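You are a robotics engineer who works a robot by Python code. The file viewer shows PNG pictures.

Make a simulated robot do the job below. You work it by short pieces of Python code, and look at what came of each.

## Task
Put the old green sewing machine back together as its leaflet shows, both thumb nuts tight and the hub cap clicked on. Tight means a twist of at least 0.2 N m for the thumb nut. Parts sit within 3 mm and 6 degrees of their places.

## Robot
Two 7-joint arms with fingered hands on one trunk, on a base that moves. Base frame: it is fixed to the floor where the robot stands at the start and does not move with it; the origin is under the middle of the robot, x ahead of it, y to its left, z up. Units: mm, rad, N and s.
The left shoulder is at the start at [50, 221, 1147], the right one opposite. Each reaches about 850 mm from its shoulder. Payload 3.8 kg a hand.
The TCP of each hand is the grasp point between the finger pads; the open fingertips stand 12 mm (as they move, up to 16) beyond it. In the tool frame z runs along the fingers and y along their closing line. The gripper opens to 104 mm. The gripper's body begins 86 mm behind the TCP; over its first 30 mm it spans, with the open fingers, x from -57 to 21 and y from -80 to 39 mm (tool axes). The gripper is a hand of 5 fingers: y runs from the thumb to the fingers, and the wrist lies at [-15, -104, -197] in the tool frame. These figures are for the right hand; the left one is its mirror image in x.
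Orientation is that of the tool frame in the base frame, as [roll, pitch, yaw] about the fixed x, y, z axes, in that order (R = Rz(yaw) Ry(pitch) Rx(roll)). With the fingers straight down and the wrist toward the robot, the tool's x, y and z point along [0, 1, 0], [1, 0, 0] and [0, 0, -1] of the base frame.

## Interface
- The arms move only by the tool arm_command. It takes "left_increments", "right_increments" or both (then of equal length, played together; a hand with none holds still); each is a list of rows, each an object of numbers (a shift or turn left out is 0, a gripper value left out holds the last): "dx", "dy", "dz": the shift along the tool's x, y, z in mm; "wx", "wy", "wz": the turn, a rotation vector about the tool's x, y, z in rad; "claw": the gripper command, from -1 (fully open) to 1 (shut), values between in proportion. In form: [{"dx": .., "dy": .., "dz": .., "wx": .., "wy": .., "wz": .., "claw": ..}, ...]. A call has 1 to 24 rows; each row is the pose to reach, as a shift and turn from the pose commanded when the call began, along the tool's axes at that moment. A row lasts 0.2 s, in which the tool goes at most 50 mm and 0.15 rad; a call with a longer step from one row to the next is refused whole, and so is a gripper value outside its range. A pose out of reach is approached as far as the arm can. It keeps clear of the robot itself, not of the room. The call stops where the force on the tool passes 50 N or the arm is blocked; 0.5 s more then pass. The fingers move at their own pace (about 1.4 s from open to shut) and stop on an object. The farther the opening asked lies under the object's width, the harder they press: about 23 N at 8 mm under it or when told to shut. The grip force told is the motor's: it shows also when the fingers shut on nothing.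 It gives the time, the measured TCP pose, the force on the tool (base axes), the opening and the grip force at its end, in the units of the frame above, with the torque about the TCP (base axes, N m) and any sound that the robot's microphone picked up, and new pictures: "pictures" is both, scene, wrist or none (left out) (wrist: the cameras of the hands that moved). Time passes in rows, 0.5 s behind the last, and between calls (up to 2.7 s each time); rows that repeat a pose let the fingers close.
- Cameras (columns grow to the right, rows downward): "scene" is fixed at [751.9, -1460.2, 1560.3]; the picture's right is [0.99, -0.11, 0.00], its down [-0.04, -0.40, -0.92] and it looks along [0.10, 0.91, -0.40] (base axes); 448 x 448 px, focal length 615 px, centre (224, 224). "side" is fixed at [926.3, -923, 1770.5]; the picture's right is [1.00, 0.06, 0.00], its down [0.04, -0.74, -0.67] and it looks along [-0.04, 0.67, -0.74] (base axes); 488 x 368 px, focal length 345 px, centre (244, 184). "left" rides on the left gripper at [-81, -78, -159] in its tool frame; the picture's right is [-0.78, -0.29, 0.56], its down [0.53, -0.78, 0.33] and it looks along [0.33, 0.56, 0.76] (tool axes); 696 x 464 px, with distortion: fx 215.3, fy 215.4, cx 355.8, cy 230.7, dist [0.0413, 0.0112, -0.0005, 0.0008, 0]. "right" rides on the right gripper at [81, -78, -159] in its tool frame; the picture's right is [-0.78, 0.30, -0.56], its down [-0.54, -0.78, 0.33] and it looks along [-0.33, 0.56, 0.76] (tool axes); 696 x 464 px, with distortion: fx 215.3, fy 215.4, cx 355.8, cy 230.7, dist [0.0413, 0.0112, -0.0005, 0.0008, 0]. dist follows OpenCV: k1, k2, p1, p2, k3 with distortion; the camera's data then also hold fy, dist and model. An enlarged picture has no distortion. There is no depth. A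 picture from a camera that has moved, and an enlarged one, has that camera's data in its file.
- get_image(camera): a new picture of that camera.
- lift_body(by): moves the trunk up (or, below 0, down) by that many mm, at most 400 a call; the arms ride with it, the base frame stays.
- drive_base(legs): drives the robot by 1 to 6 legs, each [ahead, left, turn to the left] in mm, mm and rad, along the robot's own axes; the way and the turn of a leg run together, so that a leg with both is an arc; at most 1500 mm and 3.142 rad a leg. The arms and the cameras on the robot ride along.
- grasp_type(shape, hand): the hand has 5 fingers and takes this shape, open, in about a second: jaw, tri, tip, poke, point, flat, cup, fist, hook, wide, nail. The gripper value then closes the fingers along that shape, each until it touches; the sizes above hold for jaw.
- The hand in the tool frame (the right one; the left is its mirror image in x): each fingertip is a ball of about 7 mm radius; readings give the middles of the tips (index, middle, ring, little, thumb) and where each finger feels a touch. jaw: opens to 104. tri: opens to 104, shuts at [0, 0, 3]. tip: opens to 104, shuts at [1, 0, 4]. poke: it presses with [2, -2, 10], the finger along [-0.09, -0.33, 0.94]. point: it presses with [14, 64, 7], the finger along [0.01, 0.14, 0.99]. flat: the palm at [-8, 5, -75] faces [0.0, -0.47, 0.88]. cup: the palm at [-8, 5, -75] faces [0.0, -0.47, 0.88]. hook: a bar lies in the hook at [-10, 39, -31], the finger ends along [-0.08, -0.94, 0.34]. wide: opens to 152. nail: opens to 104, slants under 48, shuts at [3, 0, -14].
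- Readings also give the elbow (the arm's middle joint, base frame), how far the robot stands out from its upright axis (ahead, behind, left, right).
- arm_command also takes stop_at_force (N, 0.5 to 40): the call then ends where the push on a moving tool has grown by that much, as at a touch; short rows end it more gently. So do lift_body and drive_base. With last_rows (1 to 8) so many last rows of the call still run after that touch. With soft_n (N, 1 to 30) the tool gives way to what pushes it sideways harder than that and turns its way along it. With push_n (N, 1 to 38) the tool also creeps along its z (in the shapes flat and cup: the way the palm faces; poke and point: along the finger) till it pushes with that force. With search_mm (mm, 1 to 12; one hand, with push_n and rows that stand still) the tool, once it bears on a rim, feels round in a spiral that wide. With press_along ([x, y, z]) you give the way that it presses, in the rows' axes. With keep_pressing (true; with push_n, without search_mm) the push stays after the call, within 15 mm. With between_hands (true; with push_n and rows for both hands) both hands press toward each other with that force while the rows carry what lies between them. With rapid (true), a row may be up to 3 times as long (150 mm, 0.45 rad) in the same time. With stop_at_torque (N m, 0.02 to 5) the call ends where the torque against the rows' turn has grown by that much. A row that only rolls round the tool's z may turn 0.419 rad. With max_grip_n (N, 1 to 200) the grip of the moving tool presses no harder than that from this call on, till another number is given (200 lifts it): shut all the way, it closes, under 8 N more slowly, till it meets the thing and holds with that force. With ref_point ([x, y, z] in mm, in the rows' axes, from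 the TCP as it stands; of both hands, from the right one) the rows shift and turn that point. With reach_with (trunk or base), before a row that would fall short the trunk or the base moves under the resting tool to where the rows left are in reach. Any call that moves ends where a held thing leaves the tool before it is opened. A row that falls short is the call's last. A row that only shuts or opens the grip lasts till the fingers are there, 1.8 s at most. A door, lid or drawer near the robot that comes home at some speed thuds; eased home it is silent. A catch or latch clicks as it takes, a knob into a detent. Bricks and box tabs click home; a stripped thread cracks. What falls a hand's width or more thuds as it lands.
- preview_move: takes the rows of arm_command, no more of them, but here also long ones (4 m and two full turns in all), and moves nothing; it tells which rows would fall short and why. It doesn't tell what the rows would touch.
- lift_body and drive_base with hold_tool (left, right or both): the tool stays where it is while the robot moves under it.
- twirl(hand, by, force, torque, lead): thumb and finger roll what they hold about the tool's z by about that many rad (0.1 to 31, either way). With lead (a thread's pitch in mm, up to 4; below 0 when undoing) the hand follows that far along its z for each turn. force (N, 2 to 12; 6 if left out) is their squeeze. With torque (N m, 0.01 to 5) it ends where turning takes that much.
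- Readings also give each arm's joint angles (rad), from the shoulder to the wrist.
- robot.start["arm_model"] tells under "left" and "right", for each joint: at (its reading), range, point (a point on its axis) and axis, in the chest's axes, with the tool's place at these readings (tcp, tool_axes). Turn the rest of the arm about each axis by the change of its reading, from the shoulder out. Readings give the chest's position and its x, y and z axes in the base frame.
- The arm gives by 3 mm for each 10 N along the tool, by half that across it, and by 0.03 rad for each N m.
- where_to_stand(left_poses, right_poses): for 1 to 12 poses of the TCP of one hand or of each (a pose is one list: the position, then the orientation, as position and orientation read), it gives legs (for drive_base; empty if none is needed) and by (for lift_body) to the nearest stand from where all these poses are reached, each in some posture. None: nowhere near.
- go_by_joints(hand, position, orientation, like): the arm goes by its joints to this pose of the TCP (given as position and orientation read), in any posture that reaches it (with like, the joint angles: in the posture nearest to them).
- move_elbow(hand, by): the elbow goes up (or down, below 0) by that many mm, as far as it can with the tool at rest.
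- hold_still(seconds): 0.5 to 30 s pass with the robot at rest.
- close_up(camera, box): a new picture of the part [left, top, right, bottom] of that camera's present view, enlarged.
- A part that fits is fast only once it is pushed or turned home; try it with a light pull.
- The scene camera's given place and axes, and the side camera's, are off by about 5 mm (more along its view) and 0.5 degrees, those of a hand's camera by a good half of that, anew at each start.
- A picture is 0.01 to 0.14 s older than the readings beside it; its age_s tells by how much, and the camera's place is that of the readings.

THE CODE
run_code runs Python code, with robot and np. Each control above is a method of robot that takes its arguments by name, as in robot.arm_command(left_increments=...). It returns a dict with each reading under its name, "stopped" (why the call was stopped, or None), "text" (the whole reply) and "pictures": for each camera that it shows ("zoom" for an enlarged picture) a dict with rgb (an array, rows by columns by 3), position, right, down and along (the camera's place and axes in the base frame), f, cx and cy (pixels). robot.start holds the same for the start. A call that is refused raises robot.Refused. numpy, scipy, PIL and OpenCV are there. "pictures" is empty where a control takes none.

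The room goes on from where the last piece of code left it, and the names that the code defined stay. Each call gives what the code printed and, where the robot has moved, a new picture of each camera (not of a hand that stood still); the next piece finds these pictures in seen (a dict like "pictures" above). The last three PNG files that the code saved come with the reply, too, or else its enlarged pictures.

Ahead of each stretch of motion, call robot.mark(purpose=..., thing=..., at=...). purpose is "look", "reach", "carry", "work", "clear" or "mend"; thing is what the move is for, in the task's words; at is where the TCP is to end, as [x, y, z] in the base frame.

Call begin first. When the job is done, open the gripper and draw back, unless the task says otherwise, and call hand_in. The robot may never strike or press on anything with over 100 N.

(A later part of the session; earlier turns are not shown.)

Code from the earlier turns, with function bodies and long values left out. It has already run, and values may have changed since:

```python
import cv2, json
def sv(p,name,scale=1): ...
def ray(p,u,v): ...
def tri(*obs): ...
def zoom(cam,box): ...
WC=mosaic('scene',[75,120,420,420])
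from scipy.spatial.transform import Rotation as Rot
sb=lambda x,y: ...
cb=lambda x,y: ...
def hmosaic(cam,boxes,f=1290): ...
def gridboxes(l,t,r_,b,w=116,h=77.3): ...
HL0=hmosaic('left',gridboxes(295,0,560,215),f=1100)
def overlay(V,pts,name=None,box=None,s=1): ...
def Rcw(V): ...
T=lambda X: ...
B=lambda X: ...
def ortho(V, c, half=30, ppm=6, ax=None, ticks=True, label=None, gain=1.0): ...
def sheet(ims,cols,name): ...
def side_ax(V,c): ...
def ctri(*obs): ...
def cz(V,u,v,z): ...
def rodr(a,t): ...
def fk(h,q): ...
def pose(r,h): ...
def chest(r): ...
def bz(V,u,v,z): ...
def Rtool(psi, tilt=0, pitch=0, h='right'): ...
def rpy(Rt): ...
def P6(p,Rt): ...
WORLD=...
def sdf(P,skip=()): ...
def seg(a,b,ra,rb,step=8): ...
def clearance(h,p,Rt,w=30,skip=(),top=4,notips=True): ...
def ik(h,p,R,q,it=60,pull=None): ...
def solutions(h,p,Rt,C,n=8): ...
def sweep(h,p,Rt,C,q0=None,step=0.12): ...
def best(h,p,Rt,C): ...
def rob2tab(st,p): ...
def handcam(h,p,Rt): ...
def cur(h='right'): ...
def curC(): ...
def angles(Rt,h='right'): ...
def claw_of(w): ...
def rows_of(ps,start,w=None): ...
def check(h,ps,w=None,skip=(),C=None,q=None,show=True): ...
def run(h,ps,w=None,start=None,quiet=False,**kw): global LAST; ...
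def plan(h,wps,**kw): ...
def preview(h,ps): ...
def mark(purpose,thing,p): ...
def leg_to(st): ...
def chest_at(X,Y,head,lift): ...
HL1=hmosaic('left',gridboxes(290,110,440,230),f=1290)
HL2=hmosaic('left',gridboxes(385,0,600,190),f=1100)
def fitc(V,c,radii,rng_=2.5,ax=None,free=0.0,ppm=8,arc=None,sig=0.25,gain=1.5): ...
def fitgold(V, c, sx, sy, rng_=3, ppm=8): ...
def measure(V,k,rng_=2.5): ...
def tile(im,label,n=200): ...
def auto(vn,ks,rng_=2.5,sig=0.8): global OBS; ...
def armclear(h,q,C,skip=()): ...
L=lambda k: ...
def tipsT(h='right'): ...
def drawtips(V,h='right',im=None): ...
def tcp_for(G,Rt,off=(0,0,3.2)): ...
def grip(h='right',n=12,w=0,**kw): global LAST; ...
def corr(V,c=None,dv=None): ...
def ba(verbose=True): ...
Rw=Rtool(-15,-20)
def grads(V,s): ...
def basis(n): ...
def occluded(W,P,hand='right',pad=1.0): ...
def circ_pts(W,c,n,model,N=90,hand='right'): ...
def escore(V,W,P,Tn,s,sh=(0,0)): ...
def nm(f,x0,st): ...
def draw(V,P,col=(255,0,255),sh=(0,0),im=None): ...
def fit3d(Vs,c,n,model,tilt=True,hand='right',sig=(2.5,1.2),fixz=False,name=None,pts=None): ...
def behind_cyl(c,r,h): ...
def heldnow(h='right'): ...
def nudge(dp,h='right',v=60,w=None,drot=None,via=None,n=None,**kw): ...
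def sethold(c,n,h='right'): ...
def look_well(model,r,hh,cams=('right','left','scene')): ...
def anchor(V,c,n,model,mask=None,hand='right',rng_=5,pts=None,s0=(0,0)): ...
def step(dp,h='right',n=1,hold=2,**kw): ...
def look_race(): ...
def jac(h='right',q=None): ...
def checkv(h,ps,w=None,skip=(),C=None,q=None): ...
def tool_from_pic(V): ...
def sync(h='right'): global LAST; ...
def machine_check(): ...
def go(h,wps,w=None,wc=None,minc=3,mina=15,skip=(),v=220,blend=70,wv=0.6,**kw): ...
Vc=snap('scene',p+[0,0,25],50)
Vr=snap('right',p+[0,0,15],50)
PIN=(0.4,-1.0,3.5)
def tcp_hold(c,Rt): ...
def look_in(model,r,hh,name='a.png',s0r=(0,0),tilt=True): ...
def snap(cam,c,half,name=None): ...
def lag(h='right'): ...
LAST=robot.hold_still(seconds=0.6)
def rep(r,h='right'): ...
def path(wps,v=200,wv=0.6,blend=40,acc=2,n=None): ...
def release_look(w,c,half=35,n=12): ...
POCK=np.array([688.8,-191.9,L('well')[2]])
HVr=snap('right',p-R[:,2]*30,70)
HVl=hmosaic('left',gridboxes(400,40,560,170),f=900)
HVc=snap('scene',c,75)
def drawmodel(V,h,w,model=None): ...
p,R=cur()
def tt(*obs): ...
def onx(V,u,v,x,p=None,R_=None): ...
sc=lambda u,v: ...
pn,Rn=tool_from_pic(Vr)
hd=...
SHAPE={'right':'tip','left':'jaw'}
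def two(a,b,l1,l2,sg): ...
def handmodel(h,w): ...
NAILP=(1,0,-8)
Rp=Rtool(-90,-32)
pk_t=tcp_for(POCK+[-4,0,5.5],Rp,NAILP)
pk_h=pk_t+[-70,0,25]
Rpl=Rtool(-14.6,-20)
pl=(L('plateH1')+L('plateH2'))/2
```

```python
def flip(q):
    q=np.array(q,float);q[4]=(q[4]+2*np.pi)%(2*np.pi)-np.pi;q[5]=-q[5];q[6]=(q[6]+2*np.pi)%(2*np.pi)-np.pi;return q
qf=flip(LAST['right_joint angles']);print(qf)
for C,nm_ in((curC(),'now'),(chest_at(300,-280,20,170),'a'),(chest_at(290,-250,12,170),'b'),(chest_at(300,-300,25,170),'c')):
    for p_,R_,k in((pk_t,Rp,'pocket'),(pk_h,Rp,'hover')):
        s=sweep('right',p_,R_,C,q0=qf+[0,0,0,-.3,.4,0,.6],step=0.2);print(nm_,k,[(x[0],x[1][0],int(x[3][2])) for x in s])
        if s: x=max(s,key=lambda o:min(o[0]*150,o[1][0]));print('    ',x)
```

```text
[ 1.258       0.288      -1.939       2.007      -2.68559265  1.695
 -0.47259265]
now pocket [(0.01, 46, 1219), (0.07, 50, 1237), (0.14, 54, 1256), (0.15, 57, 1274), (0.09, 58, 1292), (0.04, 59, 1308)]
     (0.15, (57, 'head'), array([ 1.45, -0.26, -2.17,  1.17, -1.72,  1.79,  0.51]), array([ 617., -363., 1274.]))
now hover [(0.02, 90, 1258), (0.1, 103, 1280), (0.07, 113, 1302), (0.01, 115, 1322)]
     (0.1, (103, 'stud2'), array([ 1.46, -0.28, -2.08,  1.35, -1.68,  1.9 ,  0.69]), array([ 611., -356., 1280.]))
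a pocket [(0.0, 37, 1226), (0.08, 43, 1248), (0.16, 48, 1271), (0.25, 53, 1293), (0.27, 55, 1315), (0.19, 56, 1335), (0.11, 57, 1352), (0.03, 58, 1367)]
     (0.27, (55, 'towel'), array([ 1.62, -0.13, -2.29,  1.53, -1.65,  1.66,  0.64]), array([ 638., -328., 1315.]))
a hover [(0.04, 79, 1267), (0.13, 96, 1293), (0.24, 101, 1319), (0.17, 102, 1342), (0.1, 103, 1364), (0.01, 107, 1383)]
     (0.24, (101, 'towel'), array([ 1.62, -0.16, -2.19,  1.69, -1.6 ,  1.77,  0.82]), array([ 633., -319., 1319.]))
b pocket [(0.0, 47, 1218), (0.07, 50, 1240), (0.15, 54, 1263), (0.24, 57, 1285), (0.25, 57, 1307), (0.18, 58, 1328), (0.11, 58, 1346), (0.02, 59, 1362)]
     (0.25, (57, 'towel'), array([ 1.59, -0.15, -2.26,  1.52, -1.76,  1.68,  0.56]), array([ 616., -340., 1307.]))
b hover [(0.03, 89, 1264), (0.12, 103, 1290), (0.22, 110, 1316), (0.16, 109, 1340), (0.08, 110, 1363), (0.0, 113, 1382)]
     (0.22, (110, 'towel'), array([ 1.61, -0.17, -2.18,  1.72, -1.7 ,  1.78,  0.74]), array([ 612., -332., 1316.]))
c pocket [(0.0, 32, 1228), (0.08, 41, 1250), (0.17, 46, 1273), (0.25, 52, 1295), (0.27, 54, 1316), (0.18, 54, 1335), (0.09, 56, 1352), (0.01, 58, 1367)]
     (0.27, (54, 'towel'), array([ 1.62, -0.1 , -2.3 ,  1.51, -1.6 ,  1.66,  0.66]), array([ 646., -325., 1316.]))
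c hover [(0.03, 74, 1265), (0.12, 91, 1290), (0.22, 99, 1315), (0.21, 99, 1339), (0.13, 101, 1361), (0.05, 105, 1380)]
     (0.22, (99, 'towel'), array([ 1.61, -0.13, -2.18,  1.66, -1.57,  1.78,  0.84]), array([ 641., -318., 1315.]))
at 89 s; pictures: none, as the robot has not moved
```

```python
SHAPE['right']='nail'
dog=np.array([917.85,-432.1,880.7]);Rd=Rtool(-28.8,-32);da=np.array([-0.482,-0.876,0])
dg_t=tcp_for(np.array([*dog[:2],872.7+5.5])+4*da,Rd,NAILP)
print(clearance('right',dg_t,Rd,28,top=5))
def fkT(h,q,C): p,R,_,_=fk(h,q);return C[0]+C[1]@p,C[1]@R
def jpath(h,qs,C,v=230,wv=0.6):
    qs=np.array(qs,float);t=np.linspace(0,len(qs)-1,400)
    from scipy.interpolate import CubicSpline
    Q=CubicSpline(np.arange(len(qs)),qs,bc_type='natural')(t) if len(qs)>2 else np.array([qs[0]+(qs[1]-qs[0])*s for s in t])
    return [fkT(h,q,C) for q in Q[::21]]+[fkT(h,Q[-1],C)]
for C,nm_ in((curC(),'now'),(chest_at(303,-305,24,170),'S3')):
    for k,p_,R_ in(('dog',dg_t,Rd),('plate',pl,Rpl),('cover',L('knob'),Rtool(70,-20))):
        s=sweep('right',p_,R_,C,step=0.3);print(nm_,k,[(x[0],x[1][0],int(x[3][2]),x[2][4]) for x in s if x[0]>.1 and x[1][0]>10])
SHAPE['right']='tip'
W=[(cur()[0]+[-1,0,30],Rw),([605,-190,1060],Rw),([620,-210,1190],Rtool(-5,-22)),([840,-360,1190],Rtool(-20,-28)),([905,-435,1040],Rd),(dg_t+[0,0,70],Rd)]
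ps=plan('right',W,v=230,blend=80);q=checkv('right',ps,24,skip=('bed',));print(q.round(2))
```

```text
[('little/board', 4.1), ('wrist/pillar', 8.2), ('thumb/board', 8.7), ('ring/board', 9.0), ('index/board', 10.1)]
now dog [(0.49, 14, 1037, np.float64(-0.08)), (0.66, 20, 1045, np.float64(-0.05)), (0.82, 26, 1059, np.float64(-0.03)), (0.92, 30, 1079, np.float64(0.0)), (0.92, 30, 1103, np.float64(0.03)), (0.92, 30, 1127, np.float64(0.05)), (0.89, 30, 1151, np.float64(0.07)), (0.76, 30, 1172, np.float64(0.09)), (0.64, 30, 1192, np.float64(0.1)), (0.53, 30, 1211, np.float64(0.11)), (0.42, 30, 1230, np.float64(0.12)), (0.3, 30, 1248, np.float64(0.13)), (0.17, 30, 1268, np.float64(0.14))]
now plate [(0.12, 110, 1040, np.float64(0.3)), (0.26, 108, 1038, np.float64(0.34)), (0.42, 111, 1044, np.float64(0.38)), (0.5, 117, 1058, np.float64(0.41)), (0.5, 118, 1080, np.float64(0.42)), (0.5, 121, 1107, np.float64(0.41)), (0.5, 126, 1138, np.float64(0.38)), (0.47, 130, 1171, np.float64(0.33)), (0.43, 133, 1203, np.float64(0.26)), (0.39, 135, 1235, np.float64(0.18)), (0.36, 135, 1264, np.float64(0.09)), (0.37, 135, 1290, np.float64(0.0)), (0.46, 135, 1297, np.float64(-0.02)), (0.5, 135, 1300, np.float64(-0.03)), (0.5, 135, 1301, np.float64(-0.04)), (0.5, 135, 1302, np.float64(-0.04)), (0.5, 135, 1302, np.float64(-0.04)), (0.5, 135, 1302, np.float64(-0.04)), (0.5, 135, 1302, np.float64(-0.04)), (0.5, 135, 1303, np.float64(-0.04)), (0.5, 135, 1303, np.float64(-0.04)), (0.49, 135, 1303, np.float64(-0.04)), (0.28, 135, 1303, np.float64(-0.05))]
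now cover []
S3 dog [(0.59, 12, 1038, np.float64(0.09)), (0.75, 17, 1050, np.float64(0.1)), (0.88, 22, 1068, np.float64(0.11)), (0.88, 26, 1092, np.float64(0.12)), (0.88, 29, 1118, np.float64(0.12)), (0.88, 30, 1143, np.float64(0.11)), (0.88, 30, 1167, np.float64(0.11)), (0.78, 30, 1187, np.float64(0.1)), (0.67, 30, 1204, np.float64(0.09)), (0.57, 30, 1219, np.float64(0.09)), (0.47, 30, 1233, np.float64(0.08)), (0.37, 30, 1248, np.float64(0.07)), (0.26, 30, 1262, np.float64(0.06)), (0.14, 30, 1278, np.float64(0.05))]
S3 plate [(0.12, 90, 1038, np.float64(0.36)), (0.23, 108, 1033, np.float64(0.43)), (0.35, 107, 1035, np.float64(0.5)), (0.49, 112, 1047, np.float64(0.56)), (0.56, 119, 1066, np.float64(0.6)), (0.56, 125, 1093, np.float64(0.62)), (0.47, 128, 1125, np.float64(0.61)), (0.38, 131, 1159, np.float64(0.58)), (0.29, 133, 1191, np.float64(0.51)), (0.2, 135, 1221, np.float64(0.42))]
S3 cover [(0.2, 34, 1206, np.float64(2.62)), (0.2, 31, 1205, np.float64(2.4)), (0.2, 26, 1203, np.float64(2.19)), (0.21, 22, 1202, np.float64(1.98)), (0.21, 18, 1201, np.float64(1.76)), (0.21, 14, 1199, np.float64(1.55)), (0.2, 12, 1200, np.float64(-0.1)), (0.2, 15, 1201, np.float64(-0.3)), (0.2, 19, 1203, np.float64(-0.51)), (0.2, 24, 1204, np.float64(-0.71)), (0.2, 29, 1206, np.float64(-0.92)), (0.2, 35, 1207, np.float64(-1.12)), (0.2, 37, 1208, np.float64(-1.33)), (0.14, 38, 1209, np.float64(-1.54))]
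[ 623. -191.  952.]  ('index/head', 9.6) (60, 'pillar') j 6 0.31 [ 675. -505. 1227.]
[ 623. -191.  966.]  ('index/head', 7.9) (67, 'boss2') j 6 0.29 [ 678. -506. 1233.]
[ 619. -191.  994.]  ('index/head', 10.2) (81, 'boss2') j 6 0.24 [ 681. -507. 1243.]
[ 611. -191. 1036.]  ('index/head', 18.5) (105, 'boss2') j 6 0.16 [ 685. -504. 1259.]
[ 608. -193. 1079.]  ('index/head', 21.3) (127, 'pillar') j 6 0.11 [ 690. -509. 1278.]
[ 612. -199. 1121.]  ('tips/head', 33.7) (152, 'pillar') j 6 0.11 [ 695. -525. 1299.]
[ 621. -208. 1158.]  ('tips/head', 49.4) (178, 'pillar') j 6 0.13 [ 698. -547. 1316.]
[ 641. -223. 1181.]  ('tips/stud1', 54.7) (201, 'pillar') j 4 0.14 [ 698. -578. 1326.]
[ 670. -244. 1190.]  ('tips/stud2', 45.3) (219, 'boss2') j 4 0.12 [ 693. -616. 1328.]
[ 706. -269. 1190.]  ('tips/stud2', 44.8) (220, 'boss2') j 4 0.12 [ 682. -654. 1326.]
[ 742. -293. 1190.]  ('tips/stud2', 55.1) (219, 'boss2') j 4 0.15 [ 669. -687. 1324.]
[ 778. -318. 1190.]  ('tips/stud2', 85.8) (208, 'presslid') j 4 0.19 [ 655. -713. 1323.]
[ 810. -341. 1184.]  ('tips/pillar', 100.0) (194, 'presslid') j 4 0.23 [ 642. -733. 1320.]
[ 837. -363. 1168.]  ('tips/pillar', 105.0) (185, 'presslid') j 4 0.28 [ 630. -747. 1316.]
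[ 859. -383. 1142.]  ('thumb/pillar', 107.4) (170, 'boss2') j 4 0.32 [ 621. -757. 1310.]
[ 876. -401. 1108.]  ('palm/pillar', 103.6) (141, 'boss2') j 4 0.36 [ 614. -764. 1303.]
[ 891. -419. 1071.]  ('flange/pillar', 81.6) (108, 'pillar') j 4 0.42 [ 610. -767. 1295.]
[ 903. -431. 1033.]  ('wrist/pillar', 54.7) (77, 'pillar') j 4 0.5 [ 611. -764. 1286.]
[ 911. -434.  991.]  ('wrist/pillar', 25.6) (48, 'pillar') j 4 0.6 [ 617. -755. 1272.]
[ 915. -433.  964.]  ('wrist/pillar', 12.0) (34, 'pillar') j 7 0.65 [ 621. -747. 1262.]
[ 916. -433.  950.]  ('wrist/pillar', 8.8) (30, 'pillar') j 7 0.63 [ 624. -742. 1256.]
[ 917. -433.  944.]  ('wrist/pillar', 8.3) (30, 'pillar') j 7 0.62 [ 625. -740. 1254.]
[ 917. -433.  942.]  ('wrist/pillar', 8.2) (30, 'pillar') j 7 0.61 [ 625. -739. 1253.]
[ 918. -433.  941.]  ('wrist/pillar', 8.2) (30, 'pillar') j 7 0.61 [ 625. -739. 1253.]
[ 1.08  1.13 -1.64  1.79  0.27 -0.89  2.39]
at 89 s; pictures: none, as the robot has not moved
```

```python
mark('reach','feed dog (leaflet step 5)',dg_t)
W=[(cur()[0]+[-1,0,30],Rw),([605,-190,1060],Rw),([620,-210,1190],Rtool(-5,-22)),([845,-360,1190],Rtool(-20,-28)),([912,-437,1040],Rd),(dg_t+[2,-2,62],Rd)]
go('right',W,v=230,blend=80,skip=('bed',))
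print(clearance('right',*cur(),104))
LAST=robot.grasp_type(shape='nail',hand='right');SHAPE['right']='nail';sync()
V=snap('right',dog,40);sheet([draw(V,[]),ortho(V,dog,22,10,gain=1.8),draw(snap('scene',cur()[0]+[-100,-40,100],110),[]),draw(snap('side',cur()[0]+[-100,-40,100],110),[])],2,'a.png')
```

```text
24 rows ik True ('index/head', 8.0) 1 (33, 'pillar') elbow [ 625. -737. 1249.]
t=94.0 stop=None right p=[ 919.53 -434.59  930.41] ang=(-28.75, -31.5, -0.2) F=[-0.1 -1.4  0.2] M=[ 0.01 -0.01  0.01] open=23.7 grip=0.0 elbow=[ 625. -737. 1249.] q=[1.096, 1.117, -1.682, 1.758, 0.257, -0.862, 2.414]
   tips [-0.3, 19.5, 4.8] [0.8, -20.5, 2.8] {"right joints allow a turn about the tool's z of": [1.745, -0.873]}
   lag [-0.2 -3.1  0.5]
[('wrist/pillar', 11.1), ('wrist/shaft', 21.3), ('flange/pillar', 41.2), ('wrist/boss2', 52.2)]
at 95 s; pictures: scene, right, side, a.png
```

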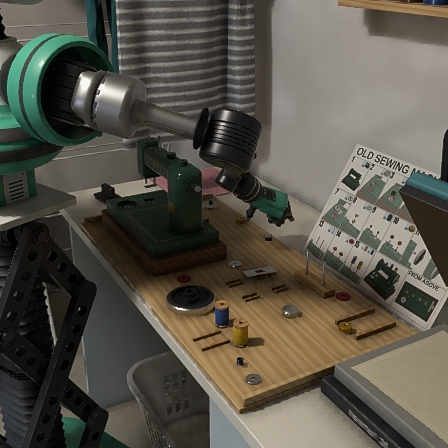

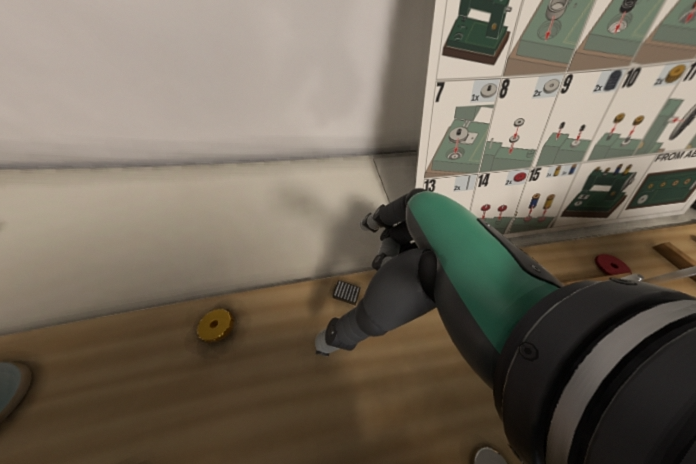

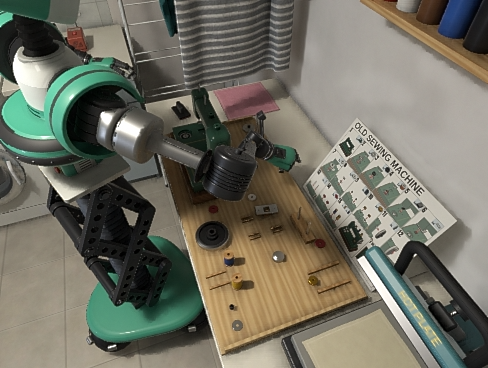

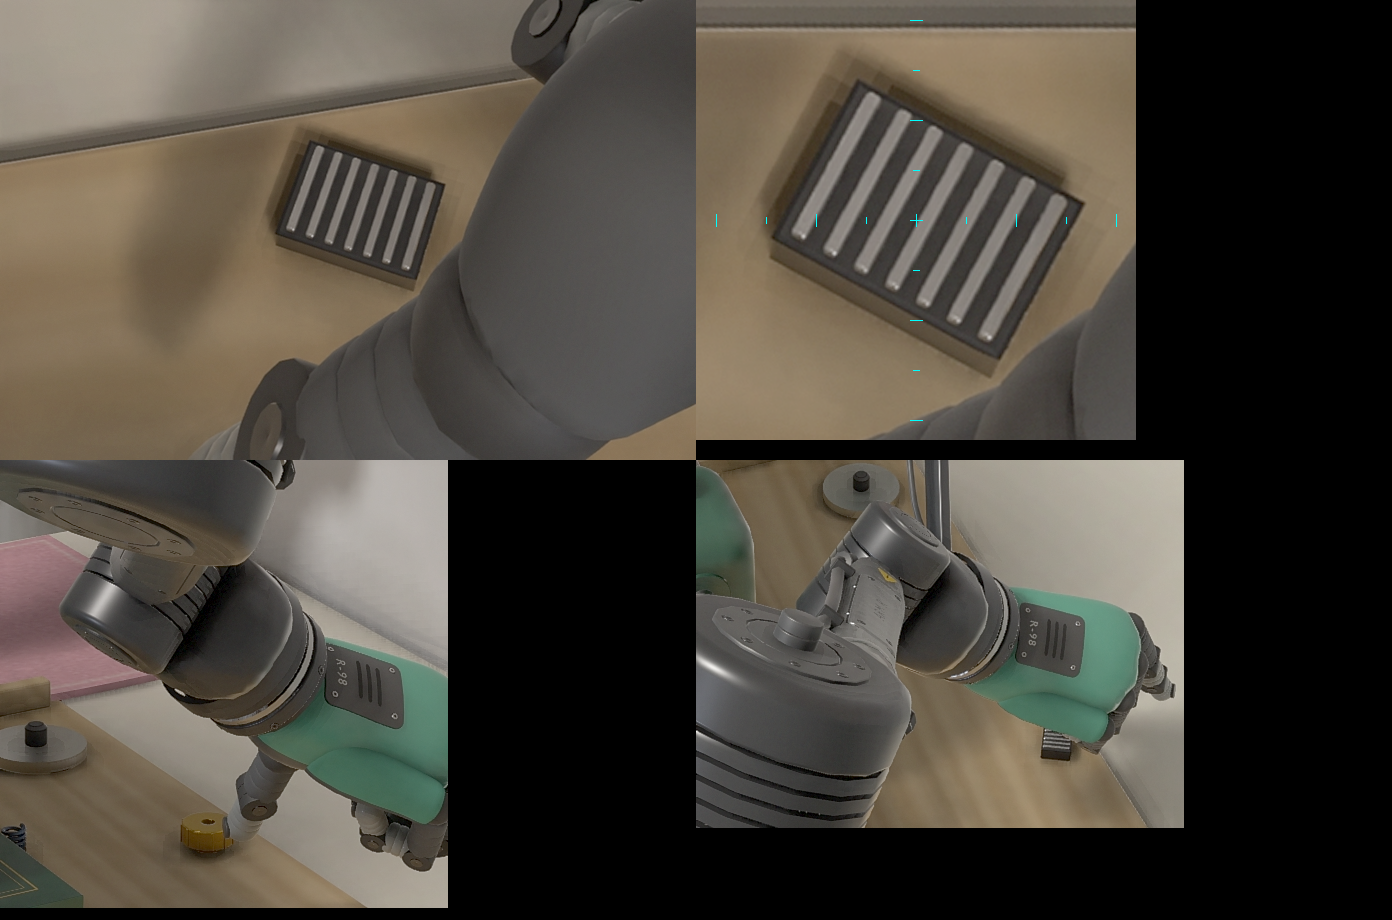

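```python
def line_pts(a,b,step=0.7,trim=0.8):
    a,b=np.array(a,float),np.array(b,float);Ln=np.linalg.norm(b-a);t=np.arange(trim,Ln-trim,step)/Ln;return a+t[:,None]*(b-a),np.tile((b-a)/Ln,(len(t),1))
def rect_pts(lx,ly,z=0,step=0.7):
    cs=[(lx/2,ly/2,z),(-lx/2,ly/2,z),(-lx/2,-ly/2,z),(lx/2,-ly/2,z)];E=[line_pts(cs[i],cs[(i+1)%4],step) for i in range(4)]
    return E,[np.array(n_) for n_ in((0,1,0),(-1,0,0),(0,-1,0),(1,0,0))]
def box_model(lx,ly,hz,c,M,hand='right',extra=None,bottom=True):
    def f(W):
        o=M@(T(W['position'])-c);E,N=rect_pts(lx,ly);Q=[e[0] for e in E];Tn=[e[1] for e in E]
        if bottom:
            for e,n_ in zip(rect_pts(lx,ly,-hz)[0],N):
                if (o-e[0][0])@n_>0.12*np.linalg.norm(o): Q.append(e[0]);Tn.append(e[1])
        if extra: Q.append(extra[0]);Tn.append(extra[1])
        Q,Tn=np.concatenate(Q),np.concatenate(Tn)
        if hand: m=~occluded(W,c+Q@M,hand);Q,Tn=Q[m],Tn[m]
        return Q,Tn
    return f
def yawM(deg): return Rot.from_euler('z',np.radians(deg)).as_matrix().T   # rows: part axes in the table frame
def Mang(M): return dict(yaw=round(float(np.degrees(np.arctan2(M[0,1],M[0,0]))),2),n=M[2].round(3))
DOG=(25.7,17.7,8.0)
M0=yawM(61.5);c1,M1,ims=fit3d([V],dog+[0,-1,0],M0,None,tilt=False,fixz=True,pts=box_model(*DOG,dog,M0));print(c1,Mang(M1))
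dog=c1;Rd=Rtool(Mang(M1)['yaw']-90,-32);da=-M1[0]
dg_t=tcp_for(np.array([*dog[:2],872.7+5.5])+4*da,Rd,NAILP)
go('right',[(dg_t+[0,0,14],Rd)],w=29,v=35,wc=60,minc=2)
print(LAST['right_fingertips'])
V=snap('right',dog,30);Vc=snap('scene',dog+[0,0,10],30);Vsd=snap('side',dog+[0,0,10],30)
c1,M1,ims=fit3d([V],dog,M1,None,tilt=False,fixz=True,pts=box_model(*DOG,dog,M1));print(c1,Mang(M1))
sheet([drawtips(V,im=ims[0]),cv2.resize(drawtips(Vc,im=draw(Vc,[])),None,fx=1.5,fy=1.5),cv2.resize(draw(Vsd,[]),None,fx=1.4,fy=1.4),draw(snap('scene',cur()[0]+[-130,-50,130],110),[])],2,'a.png')
```

```text
[ 917.445744   -433.42704042  880.7       ] {'yaw': 61.31, 'n': array([0., 0., 1.])}
9 rows ik True ('wrist/pillar', 9.2) 8 (31, 'pillar') elbow [ 631. -720. 1232.]
t=99.3 stop=None right p=[ 917.44 -434.78  885.7 ] ang=(-28.77, -31.93, -0.22) F=[-0.1 -0.6 -0.5] M=[ 0.02 -0.03 -0.03] open=29.4 grip=0.0 elbow=[ 630. -722. 1233.] q=[0.998, 1.044, -1.674, 1.641, 0.143, -0.806, 2.51]
   tips [2.3, 22.0, -13.7] [1.7, -22.4, -15.1] {"right joints allow a turn about the tool's z of": [1.92, -0.873]}
   lag [-0.3 -1.6 -0.5]
[[2.3, 22.0, -13.7], [-9.9, -3.6, -47.0], [-24.8, -7.0, -55.4], [-35.9, -8.5, -61.2], [1.7, -22.4, -15.1]]
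[ 917.44210183 -432.01450092  880.7       ] {'yaw': 61.79, 'n': array([0., 0., 1.])}
at 99 s; pictures: scene, right, side, a.png
```

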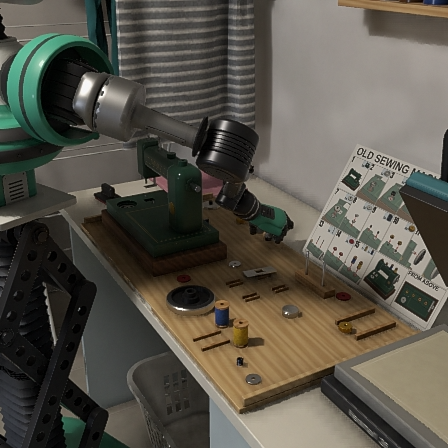

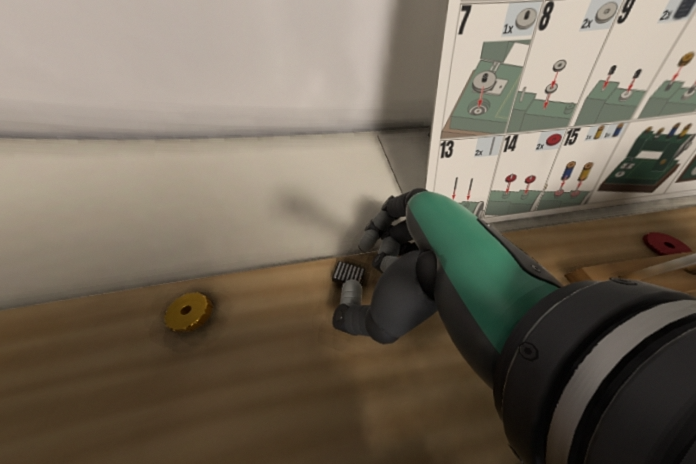

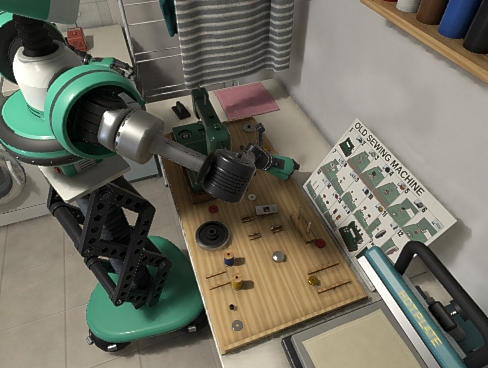

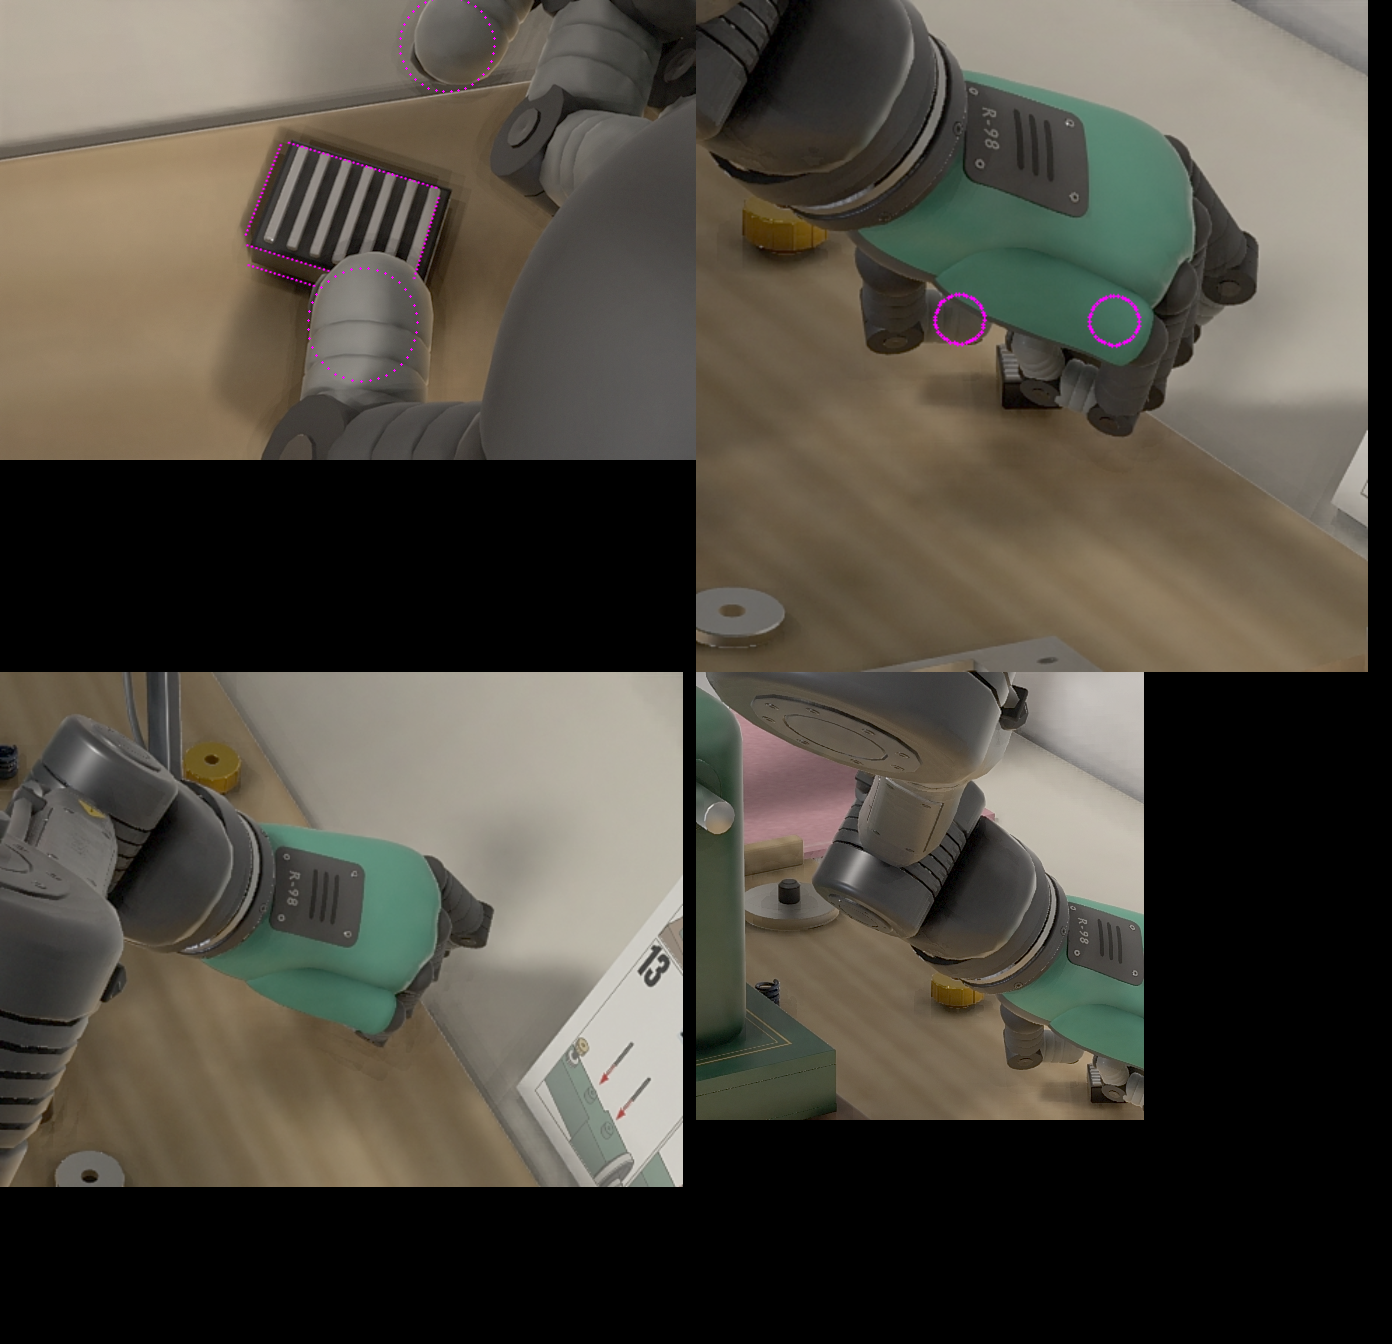

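```python
import inspect
names=['cur','curC','angles','Rtool','rpy','P6','mark','go','plan','run','check','checkv','preview','nudge','step','grip','release_look','rep','sync','lag','tipsT','tcp_for','sethold','heldnow','tcp_hold','leg_to','chest_at','fk','ik','fkT','jpath','flip','sweep','best','clearance','armclear','handmodel','drawmodel','snap','hmosaic','gridboxes','zoom','corr','proj','ray','cz','ctri','ortho','sheet','sv','draw','drawtips','fitc','anchor','fit3d','look_in','behind_cyl','box_model','rect_pts','line_pts','yawM','Mang','machine_check','L','T','B']
Vs=[snap(cm,dog,40) for cm in('right','scene','side')]
sheet([draw(V,np.concatenate([e[0] for e in rect_pts(DOG[0],DOG[1],0,2)[0]])@yawM(61.4)+dog) for V in Vs],2,'a.png')
print(cur('right')[0],tipsT('right'))
```

```text
[ 917.43623595 -434.7801801   885.69832769] (array([ 934.21642983, -450.03290105,  898.45605466]), array([ 894.698936  , -429.76079578,  899.4998121 ]))
at 99 s; pictures: a.png
```

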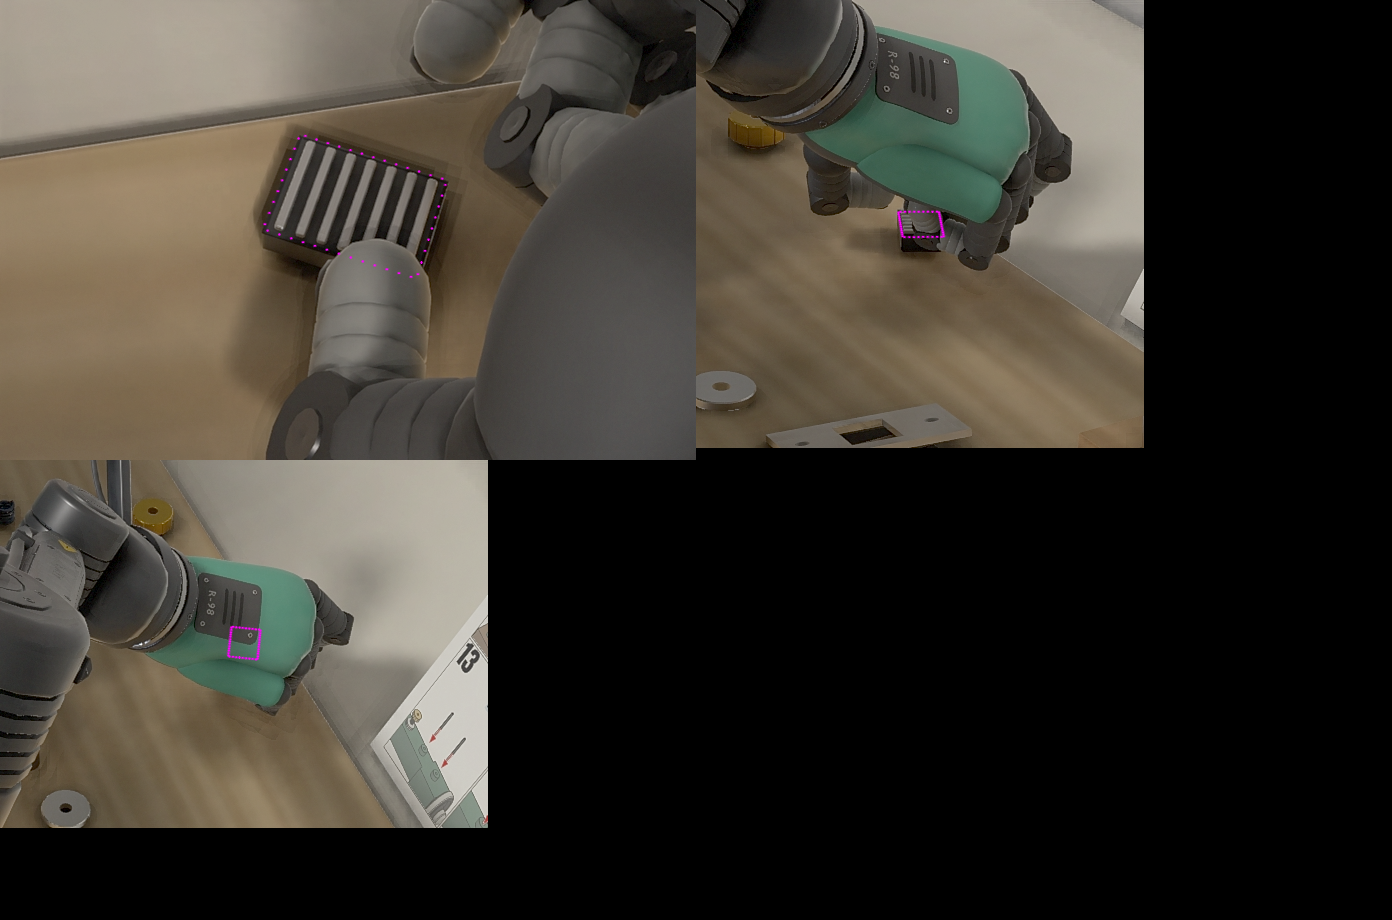

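```python
mark('reach','feed dog',dg_t)
p,R=cur('right')
tgt=dg_t+np.array([0,0.3,-0.5])
r=step(tgt-p,n=4,hold=2,stop_at_force=3)
Vs=[snap(cm,dog,32) for cm in('right','scene')]
sheet([draw(V,np.concatenate([e[0] for e in rect_pts(DOG[0],DOG[1],0,2)[0]])@yawM(61.4)+dog) for V in Vs],2,'a.png')
print(cur('right')[0],tipsT('right'))
```

```text
t=100.6 stop=None right p=[ 916.25 -433.36  868.71] ang=(-28.85, -32.1, -0.33) F=[0.3 0.3 0.7] M=[-0.03  0.01  0.03] open=29.4 grip=0.1 elbow=[ 634. -716. 1225.] q=[1.0, 1.012, -1.709, 1.599, 0.115, -0.791, 2.555]
   tips [2.3, 22.0, -13.7] [1.7, -22.4, -15.1] {'right_mean force': [-0.12, 0.37, 0.29], "right joints allow a turn about the tool's z of": [2.094, -0.873]}
   lag [ 0.7 -1.8  1.2]
   meanF [0.04 0.39 0.29]
[ 916.24863861 -433.35731677  868.70935325] (array([ 933.00902895, -448.6776221 ,  881.41201283]), array([ 893.52095288, -428.35232413,  882.53188377]))
at 101 s; pictures: scene, right, side, a.png
```

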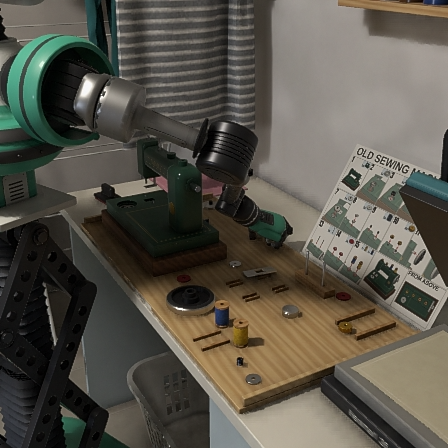

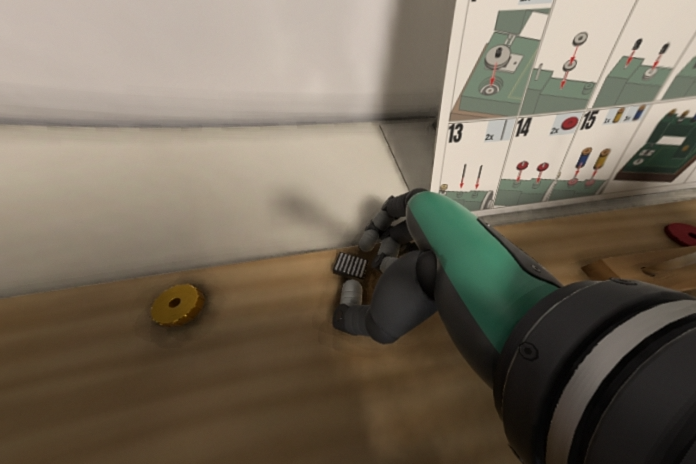

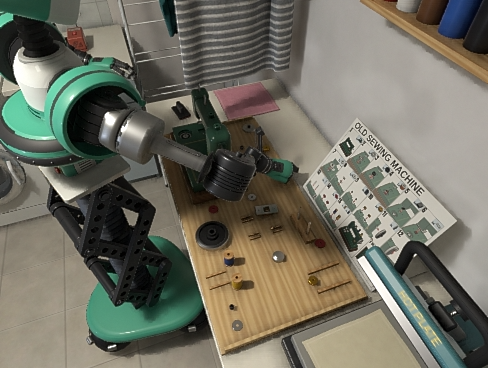

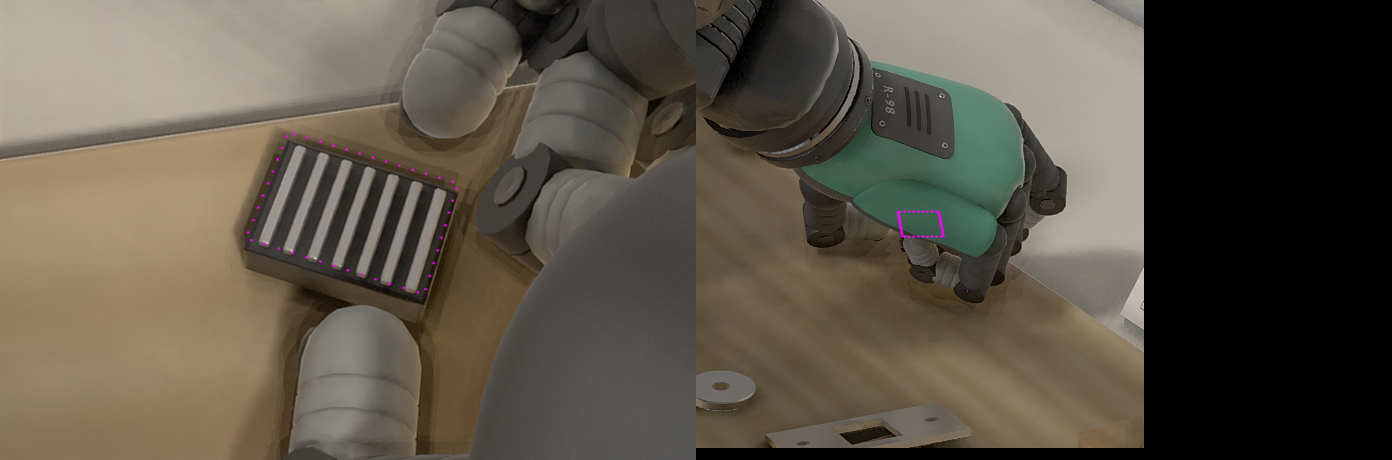

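```python
r=step([0,0,-1.4],n=1,hold=1,stop_at_force=2)
r=grip(n=9,w=0)
print({k:v for k,v in r.items() if 'touch' in k or 'sound' in k})
Vs=[snap(cm,dog,32) for cm in('right','scene')]
sheet([draw(V,np.concatenate([e[0] for e in rect_pts(DOG[0],DOG[1],0,2)[0]])@yawM(61.4)+dog) for V in Vs],2,'a.png')
print(cur('right')[0],tipsT('right'))
print(r['text'])
```

```text
t=101.2 stop=None right p=[ 917.75 -433.43  869.08] ang=(-28.76, -31.98, -0.18) F=[-0.5 -1.2 -1.1] M=[ 0.03  0.02 -0.01] open=29.4 grip=0.1 elbow=[ 633. -716. 1223.] q=[0.997, 1.011, -1.709, 1.595, 0.112, -0.789, 2.557]
   tips [2.3, 22.0, -13.7] [1.7, -22.4, -15.1] {"right joints allow a turn about the tool's z of": [2.094, -0.873]}
   lag [-0.8 -1.8 -0.2]
t=102.7 stop=None right p=[ 917.81 -433.57  869.52] ang=(-28.77, -31.99, -0.14) F=[ 0.3 -0.6  1. ] M=[-0.02 -0.04 -0.01] open=12.6 grip=8.9 elbow=[ 633. -716. 1223.] q=[0.997, 1.011, -1.709, 1.595, 0.112, -0.789, 2.557]
   tips [2.9, 12.7, -12.8] [2.8, -16.2, -15.7] {'right_mean force': [0.17, -0.06, -0.01], 'right_touch': [[0.1, 7.8, -9.0], None, None, None, [0.5, -9.4, -9.9]], "right joints allow a turn about the tool's z of": [2.094, -0.873]}
   lag [-0.7 -1.4 -1.1]
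{'right_touch': [[0.1, 7.8, -9.0], None, None, None, [0.5, -9.4, -9.9]]}
[ 917.80900927 -433.57092057  869.52203372] (array([ 926.88894815, -443.4861098 ,  881.88260541]), array([ 900.78149785, -431.00079767,  884.36212547]))
clock: 102.7
left_position: [360.5, 289.6, 1011.2]
left_orientation: [2.615, -0.002, 1.603]
left_wrist_force: [0.5, -0.3, 0.0]
left_mean force: [-0.08, -0.07, -0.12]
left_torque: [0.03, -0.03, 0.0]
left_opening: 103.5
left_finger_force: 0.0
left_shape: jaw
left_fingertips: [[-5.8, 58.3, 2.7], [10.4, 59.0, 4.1], [28.1, 60.2, 0.3], [43.5, 57.1, -18.1], [-0.1, -59.6, 2.1]]
left_joint angles: [0.557, 1.883, -1.424, 1.894, 0.433, 0.763, 0.682]
left_elbow: [45.0, 128.6, 1380.6]
right_position: [1015.4, -33.3, 869.2]
right_orientation: [-3.136, -0.561, 1.475]
right_wrist_force: [0.5, -0.4, 1.0]
right_mean force: [0.17, -0.06, -0.01]
right_torque: [0.0, -0.04, -0.01]
right_opening: 12.6
right_finger_force: 8.9
right_shape: nail
right_fingertips: [[2.9, 12.7, -12.8], [-8.4, -3.4, -52.4], [-25.6, -6.8, -61.5], [-36.3, -8.7, -65.4], [2.8, -16.2, -15.7]]
right_touch: [[0.1, 7.8, -9.0], -, -, -, [0.5, -9.4, -9.9]]
right_joint angles: [0.997, 1.011, -1.709, 1.595, 0.112, -0.789, 2.557]
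right_elbow: [866.2, -404.4, 1223.4]
right joints allow a turn about the tool's z of: [2.094, -0.873]
trunk travel left (down, up): [-397.0, 60.0]
robot x, y, heading: [424.1, -207.7, 0.815]
stands out: [560.0, 331.0, 595.0, 521.0]
chest position: [407.9, -228.5, 1326.4]
chest axes: [[0.6879, 0.7258, -0.0104], [-0.7258, 0.6879, -0.0001], [0.0071, 0.0076, 0.9999]]
at 103 s; pictures: scene, right, side, a.png
```

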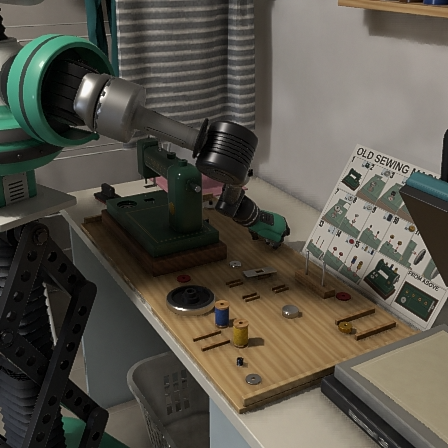

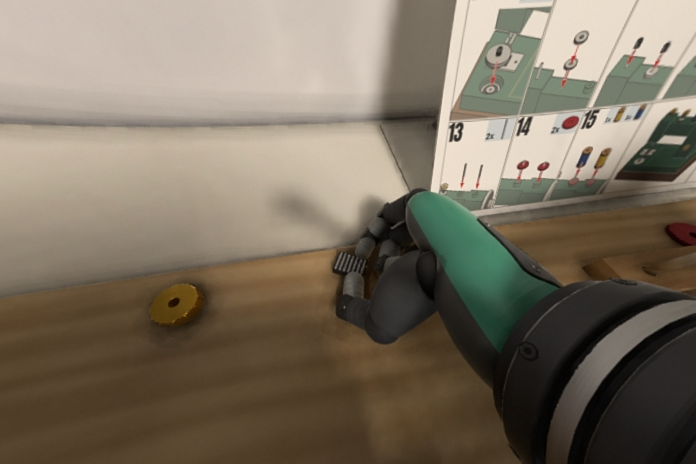

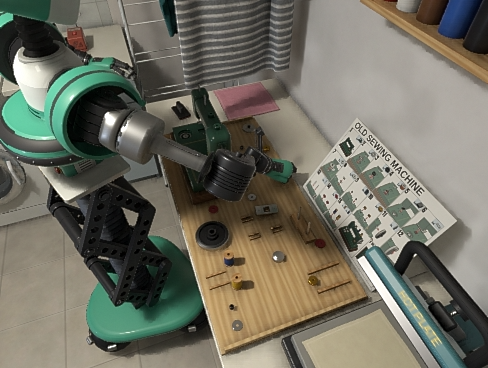

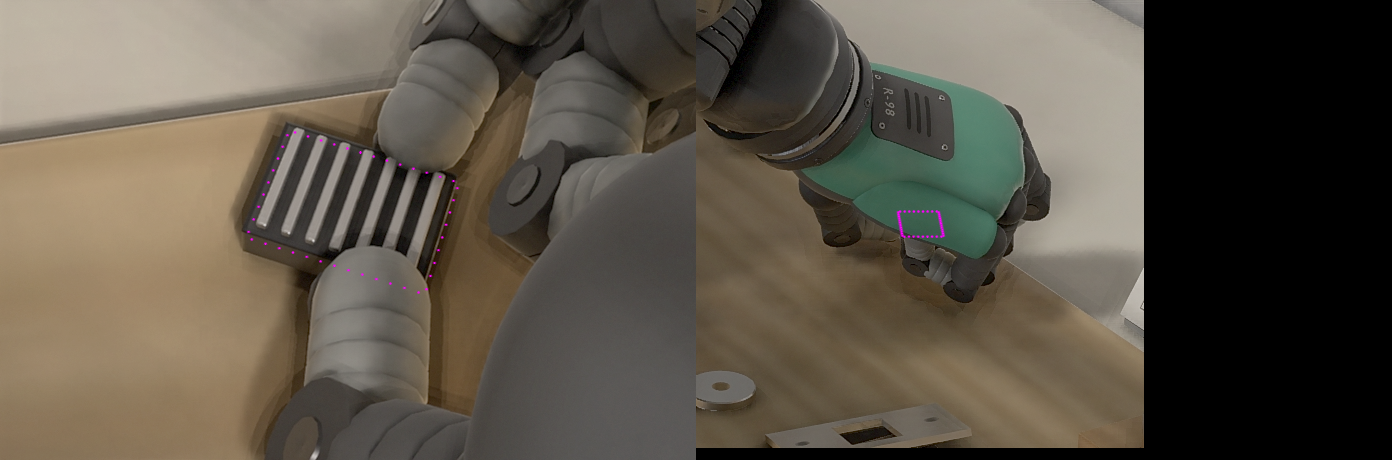

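```python
p0,R0=cur('right')
mark('carry','feed dog',pk_t)
ps=[(p0+[0,0,z],R0) for z in(3,8,15,23,32,40)]
r=run('right',ps)
print(r.get('right_touch'))
p,R=cur('right');cd=dog+(p-p0)
Vs=[snap(cm,cd,28) for cm in('right','scene')]
M0=yawM(61.4)
c1,Mf,ims=fit3d(Vs[:1],cd,M0,None,tilt=False,fixz=True,pts=box_model(DOG[0],DOG[1],DOG[2],cd,M0))
print(cd,c1,Mang(Mf))
sheet(ims+[draw(Vs[0],[]),draw(Vs[1],[])],2,'a.png')
```

```text
t=104.4 stop=None right p=[ 916.24 -432.98  908.74] ang=(-28.79, -32.43, -0.08) F=[-0.1 -0.4 -0.3] M=[-0.03  0.   -0.02] open=11.9 grip=9.4 elbow=[ 628. -730. 1243.] q=[1.044, 1.091, -1.677, 1.719, 0.182, -0.836, 2.48]
   tips [3.8, 13.2, -13.2] [3.4, -14.8, -14.7] {'right_touch': [[0.9, 7.8, -9.2], None, None, None, [0.2, -10.1, -10.3]], "right joints allow a turn about the tool's z of": [1.92, -0.873]}
   lag [ 0.5 -2.4 -0.1]
[[0.9, 7.8, -9.2], None, None, None, [0.2, -10.1, -10.3]]
[ 915.87622739 -432.8375821   919.92216508] [ 916.7572016  -433.56073242  919.92216508] {'yaw': 64.45, 'n': array([0., 0., 1.])}
at 104 s; pictures: scene, right, side, a.png
```

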